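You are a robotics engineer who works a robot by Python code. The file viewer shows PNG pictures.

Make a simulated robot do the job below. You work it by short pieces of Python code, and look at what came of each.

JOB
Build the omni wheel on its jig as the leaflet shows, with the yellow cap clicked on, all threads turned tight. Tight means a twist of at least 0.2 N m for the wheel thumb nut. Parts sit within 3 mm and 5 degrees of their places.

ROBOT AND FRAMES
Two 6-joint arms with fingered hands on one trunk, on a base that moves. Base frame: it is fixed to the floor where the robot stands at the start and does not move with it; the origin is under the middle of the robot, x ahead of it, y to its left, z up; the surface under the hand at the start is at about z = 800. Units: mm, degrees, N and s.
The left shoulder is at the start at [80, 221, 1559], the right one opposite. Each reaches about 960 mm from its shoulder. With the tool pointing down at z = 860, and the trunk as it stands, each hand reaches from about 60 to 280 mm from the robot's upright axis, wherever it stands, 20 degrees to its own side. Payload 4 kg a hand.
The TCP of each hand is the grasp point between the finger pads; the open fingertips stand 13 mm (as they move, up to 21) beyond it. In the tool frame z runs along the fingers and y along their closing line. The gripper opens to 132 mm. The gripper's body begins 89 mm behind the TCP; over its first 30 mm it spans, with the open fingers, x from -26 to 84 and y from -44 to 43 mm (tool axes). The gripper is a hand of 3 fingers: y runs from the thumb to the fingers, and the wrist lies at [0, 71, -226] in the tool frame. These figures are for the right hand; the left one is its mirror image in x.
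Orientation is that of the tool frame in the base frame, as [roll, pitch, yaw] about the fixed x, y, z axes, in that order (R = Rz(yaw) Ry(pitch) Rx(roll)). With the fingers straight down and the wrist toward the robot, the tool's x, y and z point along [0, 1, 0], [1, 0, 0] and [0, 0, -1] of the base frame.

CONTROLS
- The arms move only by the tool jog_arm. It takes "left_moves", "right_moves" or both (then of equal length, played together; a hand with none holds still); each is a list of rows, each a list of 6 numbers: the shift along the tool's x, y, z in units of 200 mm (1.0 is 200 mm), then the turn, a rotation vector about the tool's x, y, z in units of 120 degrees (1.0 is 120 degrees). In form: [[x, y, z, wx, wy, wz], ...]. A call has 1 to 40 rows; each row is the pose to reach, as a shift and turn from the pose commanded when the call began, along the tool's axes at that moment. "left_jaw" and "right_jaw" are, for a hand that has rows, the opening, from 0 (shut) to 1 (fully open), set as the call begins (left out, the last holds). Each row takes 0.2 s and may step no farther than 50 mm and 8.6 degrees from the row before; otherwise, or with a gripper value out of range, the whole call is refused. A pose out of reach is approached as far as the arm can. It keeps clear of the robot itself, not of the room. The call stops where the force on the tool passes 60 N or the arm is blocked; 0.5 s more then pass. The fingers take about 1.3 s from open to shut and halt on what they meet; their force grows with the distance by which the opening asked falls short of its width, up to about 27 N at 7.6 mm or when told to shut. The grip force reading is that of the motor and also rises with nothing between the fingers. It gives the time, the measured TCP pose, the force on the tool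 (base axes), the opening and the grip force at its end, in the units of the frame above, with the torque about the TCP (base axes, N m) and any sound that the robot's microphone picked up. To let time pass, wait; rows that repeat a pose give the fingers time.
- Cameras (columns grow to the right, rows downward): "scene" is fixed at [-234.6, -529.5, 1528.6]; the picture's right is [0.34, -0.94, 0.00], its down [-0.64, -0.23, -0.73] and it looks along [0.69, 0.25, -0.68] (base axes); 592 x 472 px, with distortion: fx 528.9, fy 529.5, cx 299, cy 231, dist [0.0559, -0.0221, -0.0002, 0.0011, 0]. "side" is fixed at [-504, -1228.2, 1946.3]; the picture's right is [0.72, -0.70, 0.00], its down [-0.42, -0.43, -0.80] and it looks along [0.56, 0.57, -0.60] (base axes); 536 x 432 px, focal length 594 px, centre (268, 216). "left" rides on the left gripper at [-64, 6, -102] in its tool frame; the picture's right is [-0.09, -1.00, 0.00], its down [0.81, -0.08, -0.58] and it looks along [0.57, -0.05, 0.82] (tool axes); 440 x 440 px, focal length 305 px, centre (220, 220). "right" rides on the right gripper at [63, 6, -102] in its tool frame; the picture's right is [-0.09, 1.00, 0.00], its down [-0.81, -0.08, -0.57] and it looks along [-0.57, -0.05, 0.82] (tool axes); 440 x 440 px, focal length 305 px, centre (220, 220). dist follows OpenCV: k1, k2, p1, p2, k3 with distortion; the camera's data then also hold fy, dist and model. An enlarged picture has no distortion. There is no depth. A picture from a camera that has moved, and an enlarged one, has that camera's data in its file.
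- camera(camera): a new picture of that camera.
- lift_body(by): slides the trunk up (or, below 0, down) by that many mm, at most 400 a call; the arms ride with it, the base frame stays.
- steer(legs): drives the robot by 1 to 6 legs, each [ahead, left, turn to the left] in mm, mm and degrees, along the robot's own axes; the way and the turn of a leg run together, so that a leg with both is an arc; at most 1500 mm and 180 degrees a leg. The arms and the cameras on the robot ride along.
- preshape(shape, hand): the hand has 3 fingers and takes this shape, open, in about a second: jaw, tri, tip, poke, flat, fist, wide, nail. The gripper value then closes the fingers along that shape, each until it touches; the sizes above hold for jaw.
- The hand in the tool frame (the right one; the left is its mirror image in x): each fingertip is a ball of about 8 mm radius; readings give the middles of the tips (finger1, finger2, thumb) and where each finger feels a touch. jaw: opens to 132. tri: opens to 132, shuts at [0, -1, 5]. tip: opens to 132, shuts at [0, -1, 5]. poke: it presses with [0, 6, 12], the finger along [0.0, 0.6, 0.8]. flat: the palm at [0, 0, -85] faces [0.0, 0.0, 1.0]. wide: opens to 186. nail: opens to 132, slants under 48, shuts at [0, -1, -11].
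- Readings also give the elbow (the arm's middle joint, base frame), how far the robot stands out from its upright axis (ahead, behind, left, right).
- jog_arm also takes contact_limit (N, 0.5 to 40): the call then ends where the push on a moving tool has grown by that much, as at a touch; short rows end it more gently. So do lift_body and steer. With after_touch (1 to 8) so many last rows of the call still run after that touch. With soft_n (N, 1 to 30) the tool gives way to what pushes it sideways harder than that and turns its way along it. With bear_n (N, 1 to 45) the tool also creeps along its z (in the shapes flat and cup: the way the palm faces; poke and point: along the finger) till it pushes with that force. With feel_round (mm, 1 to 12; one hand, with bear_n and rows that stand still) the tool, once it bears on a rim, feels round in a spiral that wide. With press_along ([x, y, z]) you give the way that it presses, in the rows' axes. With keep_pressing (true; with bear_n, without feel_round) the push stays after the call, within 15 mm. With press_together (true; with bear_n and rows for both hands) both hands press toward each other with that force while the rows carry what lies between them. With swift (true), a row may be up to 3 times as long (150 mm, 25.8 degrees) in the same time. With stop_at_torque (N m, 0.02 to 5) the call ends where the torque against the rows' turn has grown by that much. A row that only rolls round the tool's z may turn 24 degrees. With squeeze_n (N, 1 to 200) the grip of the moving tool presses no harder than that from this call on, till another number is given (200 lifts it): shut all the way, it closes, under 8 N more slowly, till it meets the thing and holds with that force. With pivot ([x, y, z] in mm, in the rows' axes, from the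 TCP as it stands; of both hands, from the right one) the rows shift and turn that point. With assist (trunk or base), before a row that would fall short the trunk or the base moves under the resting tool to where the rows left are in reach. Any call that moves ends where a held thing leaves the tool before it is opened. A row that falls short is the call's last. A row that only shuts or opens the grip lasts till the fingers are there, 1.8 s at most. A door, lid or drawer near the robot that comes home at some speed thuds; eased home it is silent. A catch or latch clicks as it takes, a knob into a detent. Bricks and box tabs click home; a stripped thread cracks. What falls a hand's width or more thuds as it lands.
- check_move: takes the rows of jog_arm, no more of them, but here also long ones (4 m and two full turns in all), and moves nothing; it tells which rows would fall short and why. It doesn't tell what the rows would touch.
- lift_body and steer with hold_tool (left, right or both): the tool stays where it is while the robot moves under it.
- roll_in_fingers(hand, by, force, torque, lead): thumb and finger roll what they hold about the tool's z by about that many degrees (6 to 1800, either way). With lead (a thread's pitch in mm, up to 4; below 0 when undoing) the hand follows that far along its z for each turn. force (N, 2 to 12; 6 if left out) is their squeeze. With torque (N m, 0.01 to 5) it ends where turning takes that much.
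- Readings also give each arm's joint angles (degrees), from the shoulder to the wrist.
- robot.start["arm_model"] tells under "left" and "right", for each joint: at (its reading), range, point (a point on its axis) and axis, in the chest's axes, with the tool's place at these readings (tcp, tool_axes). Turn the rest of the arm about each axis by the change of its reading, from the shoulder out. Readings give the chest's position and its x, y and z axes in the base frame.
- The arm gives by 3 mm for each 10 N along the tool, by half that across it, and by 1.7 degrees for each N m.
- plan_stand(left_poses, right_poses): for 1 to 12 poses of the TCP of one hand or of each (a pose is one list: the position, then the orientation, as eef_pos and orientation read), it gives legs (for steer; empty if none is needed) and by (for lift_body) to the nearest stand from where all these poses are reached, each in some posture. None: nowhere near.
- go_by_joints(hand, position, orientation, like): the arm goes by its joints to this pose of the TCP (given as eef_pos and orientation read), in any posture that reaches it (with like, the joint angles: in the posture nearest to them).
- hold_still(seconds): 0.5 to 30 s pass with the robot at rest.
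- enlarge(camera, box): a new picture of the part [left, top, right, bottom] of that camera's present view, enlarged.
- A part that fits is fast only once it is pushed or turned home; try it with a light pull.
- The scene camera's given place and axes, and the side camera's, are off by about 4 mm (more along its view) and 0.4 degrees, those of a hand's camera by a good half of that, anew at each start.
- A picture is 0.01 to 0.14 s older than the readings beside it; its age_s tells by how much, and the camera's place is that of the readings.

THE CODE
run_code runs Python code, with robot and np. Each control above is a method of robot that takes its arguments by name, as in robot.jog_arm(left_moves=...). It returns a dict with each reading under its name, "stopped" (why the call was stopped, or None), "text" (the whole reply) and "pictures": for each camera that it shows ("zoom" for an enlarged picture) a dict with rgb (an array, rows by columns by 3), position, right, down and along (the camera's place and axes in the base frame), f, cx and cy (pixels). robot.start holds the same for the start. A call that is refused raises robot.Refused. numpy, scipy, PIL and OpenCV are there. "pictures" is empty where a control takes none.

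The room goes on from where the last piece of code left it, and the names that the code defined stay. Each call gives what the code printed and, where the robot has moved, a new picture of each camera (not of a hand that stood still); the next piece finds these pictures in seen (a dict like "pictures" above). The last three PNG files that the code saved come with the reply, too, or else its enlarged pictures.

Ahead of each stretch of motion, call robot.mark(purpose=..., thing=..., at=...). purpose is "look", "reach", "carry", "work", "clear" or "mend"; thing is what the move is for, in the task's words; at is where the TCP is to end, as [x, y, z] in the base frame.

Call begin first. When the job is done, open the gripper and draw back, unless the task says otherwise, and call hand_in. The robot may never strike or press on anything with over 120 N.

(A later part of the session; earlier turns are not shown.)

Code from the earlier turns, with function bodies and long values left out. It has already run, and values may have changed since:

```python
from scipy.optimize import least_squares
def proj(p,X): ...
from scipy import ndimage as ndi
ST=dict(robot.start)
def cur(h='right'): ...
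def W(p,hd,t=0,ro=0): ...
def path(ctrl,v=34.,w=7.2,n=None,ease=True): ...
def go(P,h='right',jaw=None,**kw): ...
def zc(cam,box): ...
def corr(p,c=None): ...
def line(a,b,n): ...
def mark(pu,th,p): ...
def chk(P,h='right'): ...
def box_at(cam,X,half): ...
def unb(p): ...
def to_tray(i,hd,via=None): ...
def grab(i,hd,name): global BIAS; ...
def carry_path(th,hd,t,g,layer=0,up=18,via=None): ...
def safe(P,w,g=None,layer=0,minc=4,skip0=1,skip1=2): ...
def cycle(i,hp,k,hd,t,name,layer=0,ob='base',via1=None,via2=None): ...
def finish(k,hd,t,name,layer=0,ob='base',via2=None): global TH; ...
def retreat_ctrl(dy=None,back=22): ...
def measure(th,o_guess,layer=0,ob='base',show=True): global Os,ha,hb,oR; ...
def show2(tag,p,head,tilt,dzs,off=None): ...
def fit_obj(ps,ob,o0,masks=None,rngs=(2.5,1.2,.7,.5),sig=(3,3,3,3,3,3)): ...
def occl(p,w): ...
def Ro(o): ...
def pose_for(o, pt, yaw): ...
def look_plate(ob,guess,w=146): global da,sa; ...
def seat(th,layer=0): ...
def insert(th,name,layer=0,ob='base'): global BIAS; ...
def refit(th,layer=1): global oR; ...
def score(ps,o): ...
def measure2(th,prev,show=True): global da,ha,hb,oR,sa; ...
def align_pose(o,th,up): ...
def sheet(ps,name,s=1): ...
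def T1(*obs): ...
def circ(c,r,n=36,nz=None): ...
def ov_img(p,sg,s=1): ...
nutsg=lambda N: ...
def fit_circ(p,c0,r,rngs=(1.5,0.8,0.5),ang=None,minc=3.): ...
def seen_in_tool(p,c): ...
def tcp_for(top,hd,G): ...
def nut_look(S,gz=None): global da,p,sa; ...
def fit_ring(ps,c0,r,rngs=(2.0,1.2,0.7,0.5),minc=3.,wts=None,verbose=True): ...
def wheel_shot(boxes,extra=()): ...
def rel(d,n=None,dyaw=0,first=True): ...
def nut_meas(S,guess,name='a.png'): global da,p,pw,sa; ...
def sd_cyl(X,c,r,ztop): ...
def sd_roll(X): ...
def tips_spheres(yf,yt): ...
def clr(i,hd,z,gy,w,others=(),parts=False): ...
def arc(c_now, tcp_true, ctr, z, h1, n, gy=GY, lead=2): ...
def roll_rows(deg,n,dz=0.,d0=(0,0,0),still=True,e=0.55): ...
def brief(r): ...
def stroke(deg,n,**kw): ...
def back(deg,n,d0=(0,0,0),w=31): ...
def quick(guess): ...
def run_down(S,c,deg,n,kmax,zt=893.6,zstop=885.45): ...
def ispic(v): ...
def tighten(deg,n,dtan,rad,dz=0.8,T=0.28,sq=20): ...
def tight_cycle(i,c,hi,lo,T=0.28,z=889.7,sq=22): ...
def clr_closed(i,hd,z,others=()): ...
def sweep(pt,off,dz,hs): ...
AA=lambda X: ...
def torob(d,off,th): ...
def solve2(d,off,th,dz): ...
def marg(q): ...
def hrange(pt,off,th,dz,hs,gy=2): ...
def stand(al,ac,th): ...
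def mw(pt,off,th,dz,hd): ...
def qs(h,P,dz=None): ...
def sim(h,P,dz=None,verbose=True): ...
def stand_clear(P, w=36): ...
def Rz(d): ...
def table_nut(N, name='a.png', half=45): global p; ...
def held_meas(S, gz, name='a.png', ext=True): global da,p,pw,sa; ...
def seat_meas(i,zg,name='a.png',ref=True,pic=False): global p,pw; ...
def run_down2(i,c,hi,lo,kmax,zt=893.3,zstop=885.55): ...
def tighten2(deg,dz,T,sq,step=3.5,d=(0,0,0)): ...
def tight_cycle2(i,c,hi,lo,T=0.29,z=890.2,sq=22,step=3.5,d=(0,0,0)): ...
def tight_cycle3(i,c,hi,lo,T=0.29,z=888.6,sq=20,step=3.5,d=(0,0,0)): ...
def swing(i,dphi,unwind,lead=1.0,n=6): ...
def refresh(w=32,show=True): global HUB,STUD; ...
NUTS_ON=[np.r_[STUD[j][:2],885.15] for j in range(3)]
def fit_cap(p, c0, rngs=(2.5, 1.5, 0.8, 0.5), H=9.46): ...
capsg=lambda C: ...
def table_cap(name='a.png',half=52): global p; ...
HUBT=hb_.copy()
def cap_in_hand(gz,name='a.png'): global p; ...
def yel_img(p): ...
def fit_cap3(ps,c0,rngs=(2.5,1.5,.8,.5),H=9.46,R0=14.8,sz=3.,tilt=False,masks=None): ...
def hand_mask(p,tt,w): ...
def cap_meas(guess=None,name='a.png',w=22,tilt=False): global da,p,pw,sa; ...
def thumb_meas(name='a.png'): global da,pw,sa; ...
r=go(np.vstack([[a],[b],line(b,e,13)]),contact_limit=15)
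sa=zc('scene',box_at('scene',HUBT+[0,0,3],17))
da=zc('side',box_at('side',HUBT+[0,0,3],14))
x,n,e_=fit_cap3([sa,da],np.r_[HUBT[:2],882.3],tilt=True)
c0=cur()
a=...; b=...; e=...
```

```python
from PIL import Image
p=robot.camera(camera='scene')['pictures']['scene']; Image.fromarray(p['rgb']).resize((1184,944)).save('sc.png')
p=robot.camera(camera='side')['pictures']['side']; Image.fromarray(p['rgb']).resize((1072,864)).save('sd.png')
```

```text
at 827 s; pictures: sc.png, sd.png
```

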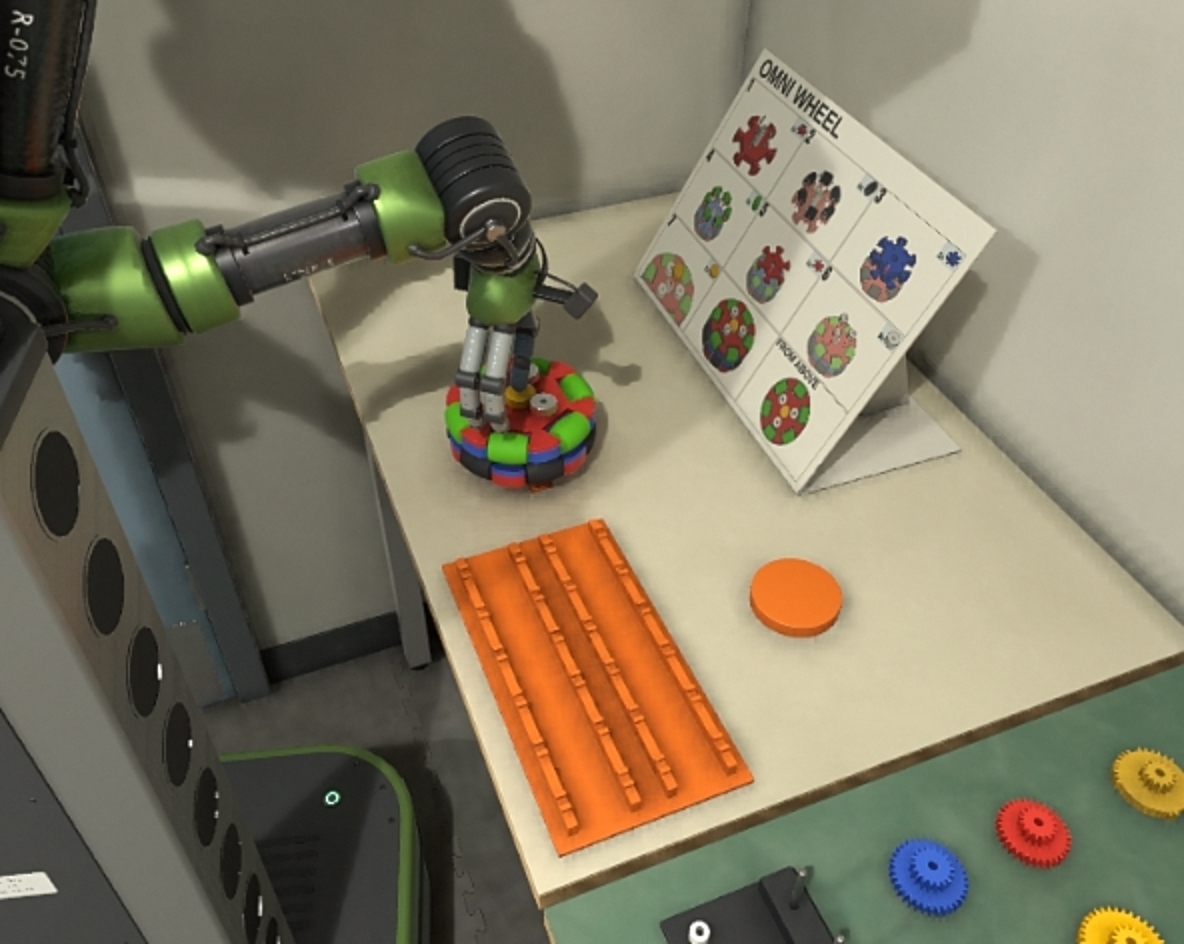

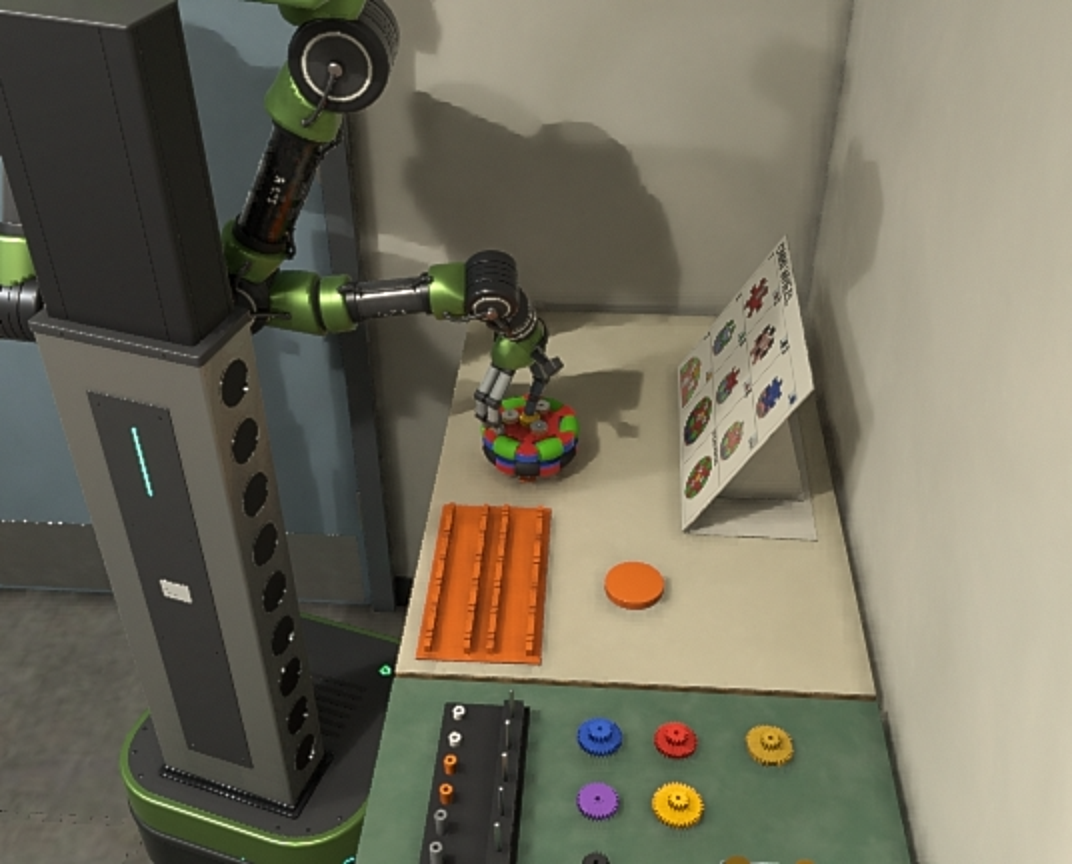

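```python
c0=cur()
end=W((470,-295,1010),-180,0)
mark('clear','yellow cap',end)
up=c0.copy(); up[2]+=28
P=np.array([c0+(up-c0)*s for s in (0.25,0.65,1.0)])
r=go(P); 
c1=cur(); b=c1.copy(); b[2]+=70
P=path([c1,b,end],v=30)
if not r['stopped'] and chk(P):
    r=go(P,jaw=1.0)
brief(r)
```

```text
t 828.4 stop None | pose [ 459.9  -189.8   930.7  -177.95  -10.1     0.3 ] F [0.3, 0.2, -0.3] T [0.01, -0.02, 0.04] w 60.0 g 0.1 tips [[12.1, 37.0, 5.2], [-12.6, 37.9, 5.6], [-0.6, -38.9, 4.6]]
t 830.3 stop None | pose [ 467.3 -296.5 1008.6 -180.2    0.2   -0.1] F [-0.2, 0.1, 0.9] T [0.02, 0.02, -0.02] w 131.5 g 0.0 tips [[11.6, 73.5, 4.7], [-11.4, 74.3, 5.4], [0.2, -74.8, 4.1]]
t 830.3 |  [ 467.3 -296.5 1008.6 -180.2    0.2   -0.1] F [-0.2, 0.1, 0.9] T [0.02, 0.02, -0.02] w 131.5 g 0.0 []
at 830 s; pictures: scene, right, side
```

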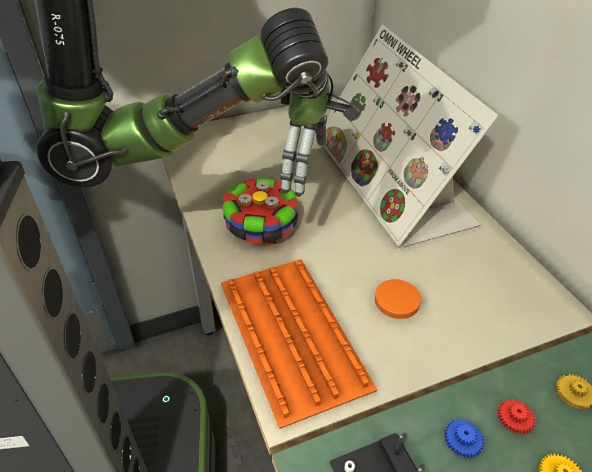

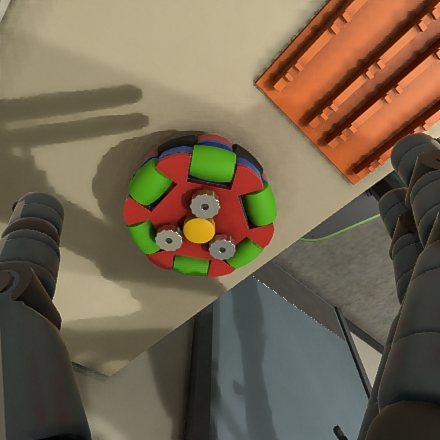

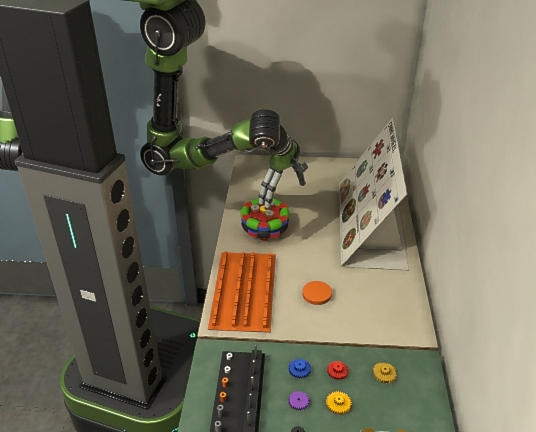

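```python
o=refresh(132,show=False)
ha=zc('right',[115,120,285,290])
print('cap fixed',fit_cap3([sa,da],np.r_[HUBT[:2],881.6],tilt=True))
print('cap all',fit_cap3([sa,da,ha],np.r_[HUBT[:2],881.6],tilt=True))
print(NUTS_ON)
Image.fromarray(sa['rgb']).save('a.png'); Image.fromarray(ha['rgb']).save('b.png')
lf=zc('scene',[310,110,450,235]); Image.fromarray(lf['rgb']).save('c.png')
```

```text
plate [ 498.09 -189.67  871.22   12.14    0.09   -0.05] [247, 225] turned 0.48
cap fixed (array([ 497.95, -189.92,  882.56,   14.84,   -0.29,   -0.68]), [96, 54], 0.0748882148665051)
cap all (array([ 499.3 , -189.28,  881.42,   14.98,   -0.05,   -0.27]), [95, 53, 79], 0.10571215261439286)
[array([ 527.91, -183.65,  885.15]), array([ 478.46, -167.68,  885.15]), array([ 489.36, -218.49,  885.15])]
at 830 s; pictures: a.png, b.png, c.png
```

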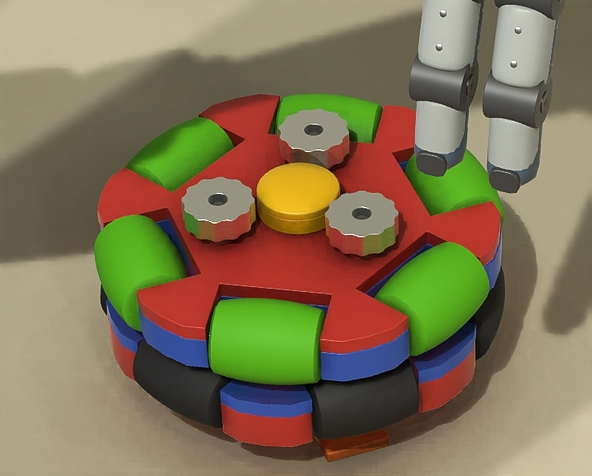

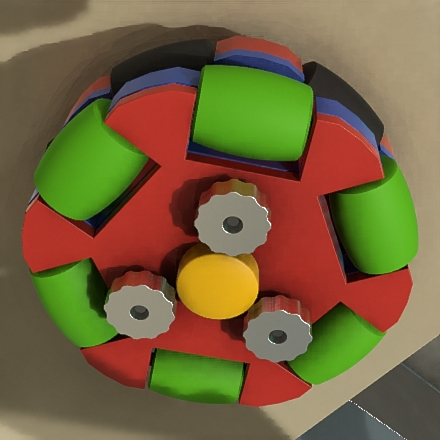

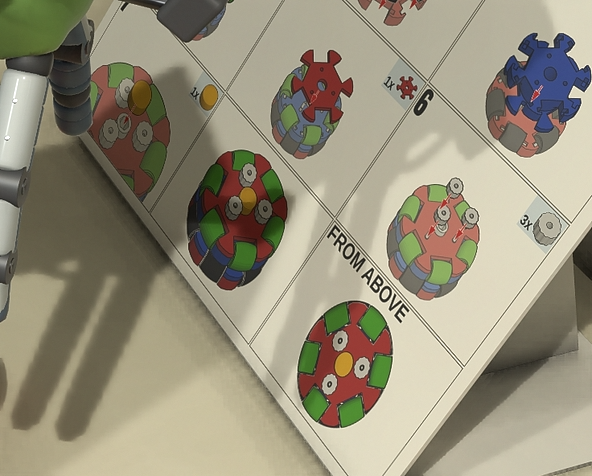

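```python
def capz(ps,xy,z0=881.6,H=9.46,R0=14.8):
    x=np.array([z0,R0]); a=np.radians(np.arange(0,360,3.)); U=np.stack([np.cos(a),np.sin(a),0*a],1); D=np.stack([-np.sin(a),np.cos(a),0*a],1)
    Y=[yel_img(p) for p in ps]
    pts=lambda x,dz: np.r_[xy,x[0]]+x[1]*U+dz
    for rg in (2.5,1.5,.8,.5):
        M=[]
        for p,y in zip(ps,Y):
            q=corr(p); v=np.r_[xy,x[0]]-q['position']; sc=q['f']/(v@q['along']); v=v*[1,1,0]; v/=np.linalg.norm(v); dz=np.where(U@v<0,-H,0.)[:,None]*np.array([0,0,1.])
            X=pts(x,dz); u=proj(q,X); t=proj(q,X+0.2*D)-u; t/=np.linalg.norm(t,axis=1)[:,None]; n=np.stack([-t[:,1],t[:,0]],1); n*=np.sign(((u-u.mean(0))*n).sum(1))[:,None]
            s=np.arange(-rg*sc-2,rg*sc+2,0.25); xy_=u[:,None]+n[:,None]*s[None,:,None]-0.5; pr=ndi.map_coordinates(y,[xy_[...,1],xy_[...,0]],order=1,mode='nearest')
            ok=(pr[:,:4].mean(1)>0.8)&(pr[:,-4:].mean(1)<0.25)&(np.abs(U@v)>0.05); off=s[0]+0.25*np.clip((pr-0.1)/0.8,0,1).sum(1)-0.125
            M.append((q,sc,dz,ok,u+n*off[:,None],n))
        f=lambda x: np.concatenate([((proj(q,pts(x,dz))-uv)*n).sum(1)[ok]/sc for q,sc,dz,ok,uv,n in M])
        x=least_squares(f,x,loss='cauchy',f_scale=0.15).x
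    return x
s2=zc('scene',box_at('scene',np.r_[HUBT[:2],875],40)); d2=zc('side',box_at('side',np.r_[HUBT[:2],875],36))
for p in (sa,s2,da,d2): print(p['cam'],capz([p],HUBT[:2]))
h2=zc('right',[160,190,240,270])
Image.fromarray(s2['rgb']).crop((180,120,420,330)).resize((960,840),Image.LANCZOS).save('a.png')
Image.fromarray(h2['rgb']).resize((880,880),Image.LANCZOS).save('b.png')
Image.fromarray(d2['rgb']).resize((1072,864),Image.LANCZOS).save('c.png')
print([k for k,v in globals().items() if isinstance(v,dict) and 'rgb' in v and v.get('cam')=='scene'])
```

```text
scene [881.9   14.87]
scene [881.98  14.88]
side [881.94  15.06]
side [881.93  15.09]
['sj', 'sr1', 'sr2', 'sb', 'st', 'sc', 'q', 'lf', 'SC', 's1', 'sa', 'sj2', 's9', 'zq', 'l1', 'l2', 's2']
at 830 s; pictures: a.png, b.png, c.png
```

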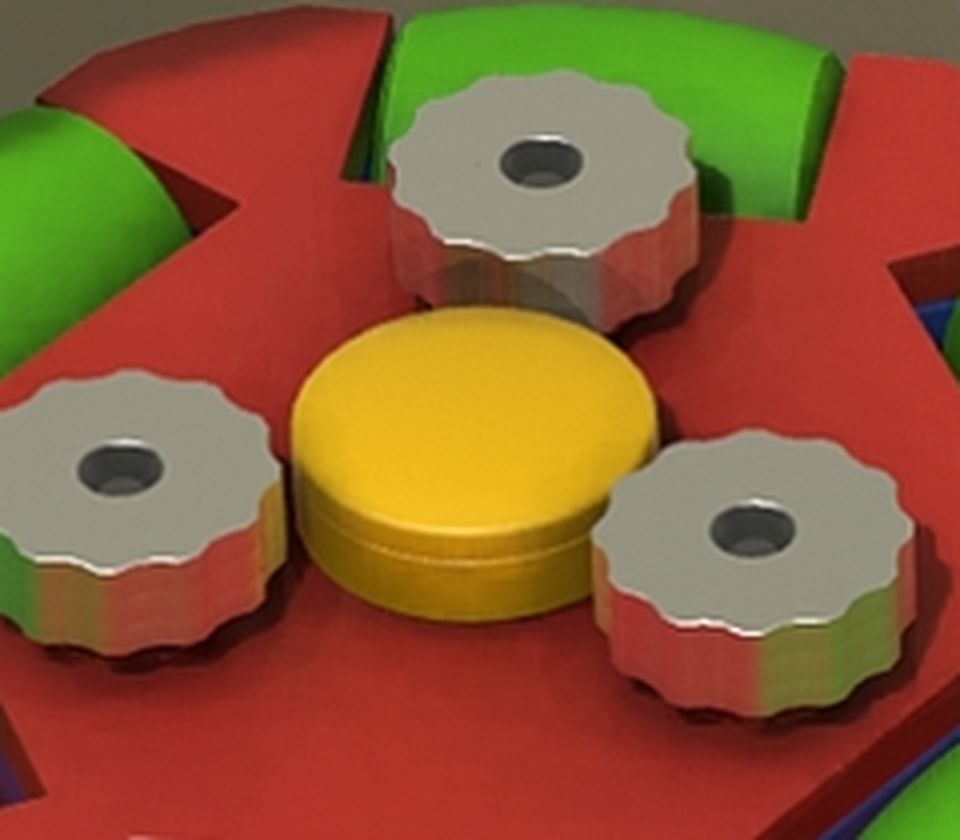

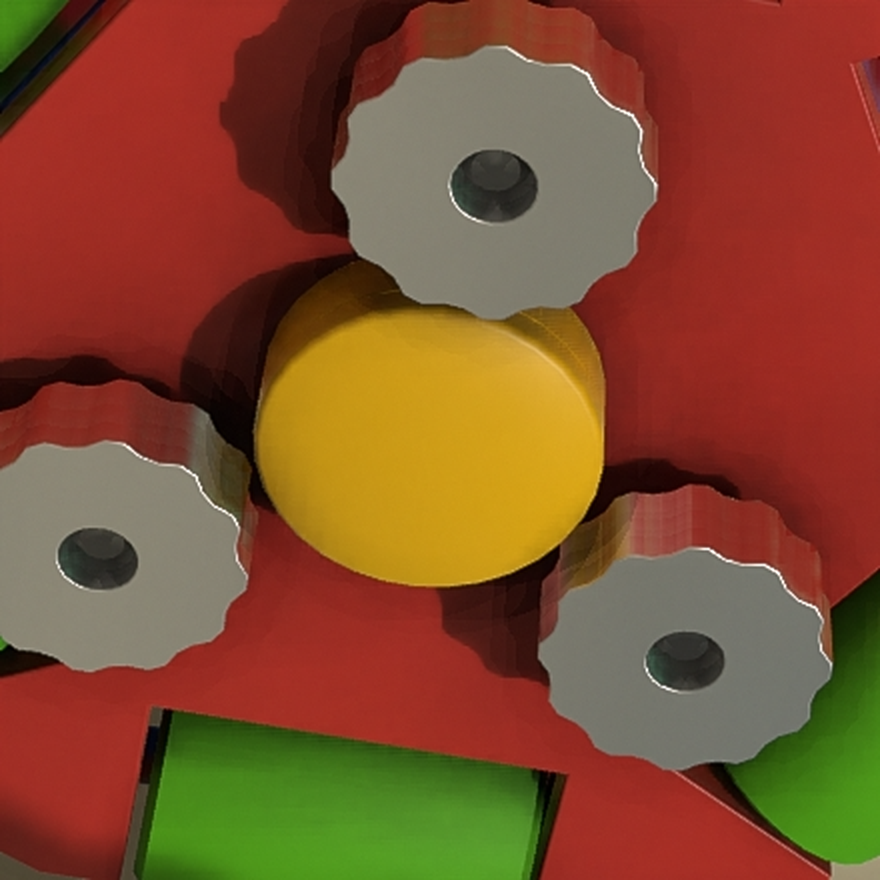

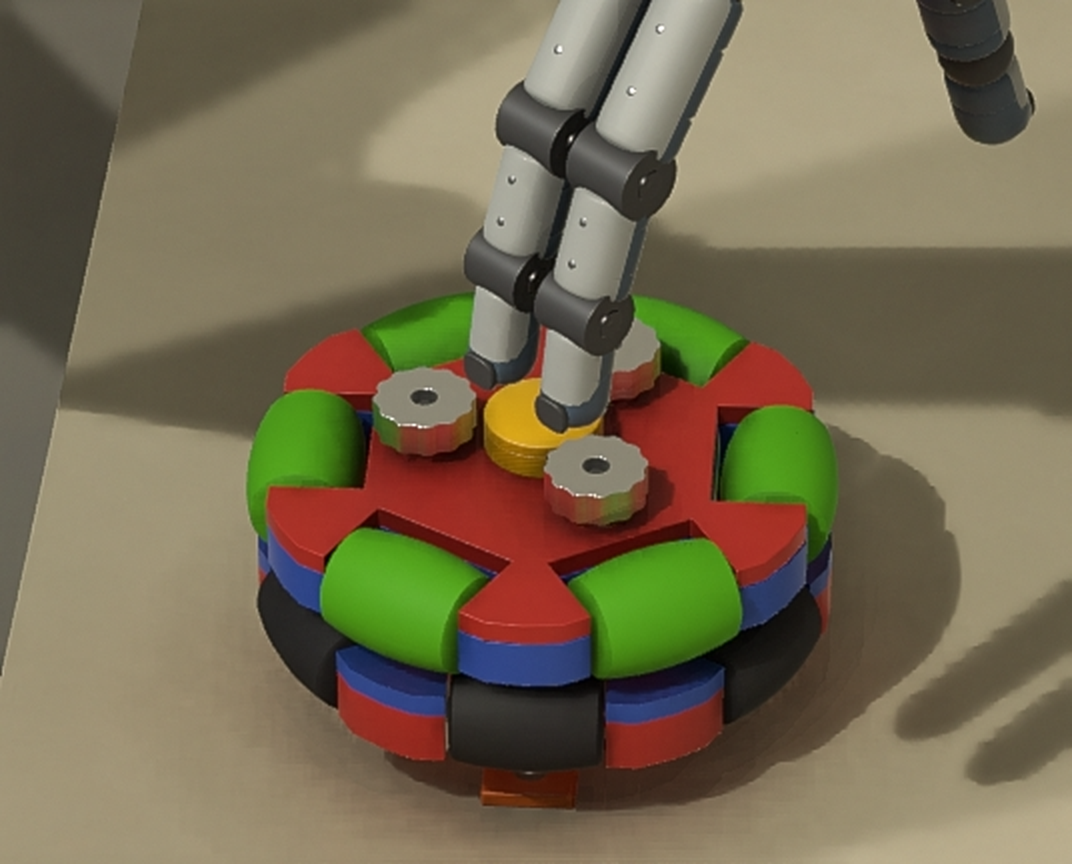

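```python
def allpics():
    out=[]
    for k,v in list(globals().items()):
        if isinstance(v,dict) and 'rgb' in v: out.append((k,v))
        elif isinstance(v,(list,tuple)) and len(v)<20:
            for i,e in enumerate(v):
                if isinstance(e,dict) and 'rgb' in e: out.append((f'{k}[{i}]',e))
    return out
for k,p in allpics():
    if 'cam' not in p: continue
    try:
        u=proj(corr(p),np.r_[HUBT[:2],882]+np.array([[9,0,0],[-9,0,0],[0,9,0],[0,-9,0]]))
        H_,W_=p['rgb'].shape[:2]
        if (u<0).any() or (u[:,0]>=W_).any() or (u[:,1]>=H_).any(): continue
        y=yel_img(p); fr=np.mean([y[int(b),int(a)] for a,b in u])
        if fr>0.5: print(k,p['cam'],round(p['f']),p.get('tcp',np.zeros(3)).round(1),capz([p],HUBT[:2]).round(2))
    except Exception as e: print(k,'err',e)
```

```text
p side 3561 [ 467.3 -296.5 1008.6] [881.93  15.09]
h2 right 1679 [ 467.3 -296.5 1008.6] [882.28  14.39]
ha right 790 [ 467.3 -296.5 1008.6] [881.56  15.31]
sa scene 2868 [ 467.3 -296.5 1008.6] [881.9   14.87]
da side 3464 [ 467.3 -296.5 1008.6] [881.94  15.06]
pw right 373 [ 460.6 -189.8  910.9] [882.76  14.98]
s2 scene 3155 [ 467.3 -296.5 1008.6] [881.98  14.88]
d2 side 3561 [ 467.3 -296.5 1008.6] [881.93  15.09]
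at 830 s; pictures: none, as the robot has not moved
```

Request:
hand_in()

```text
Handed in.
```

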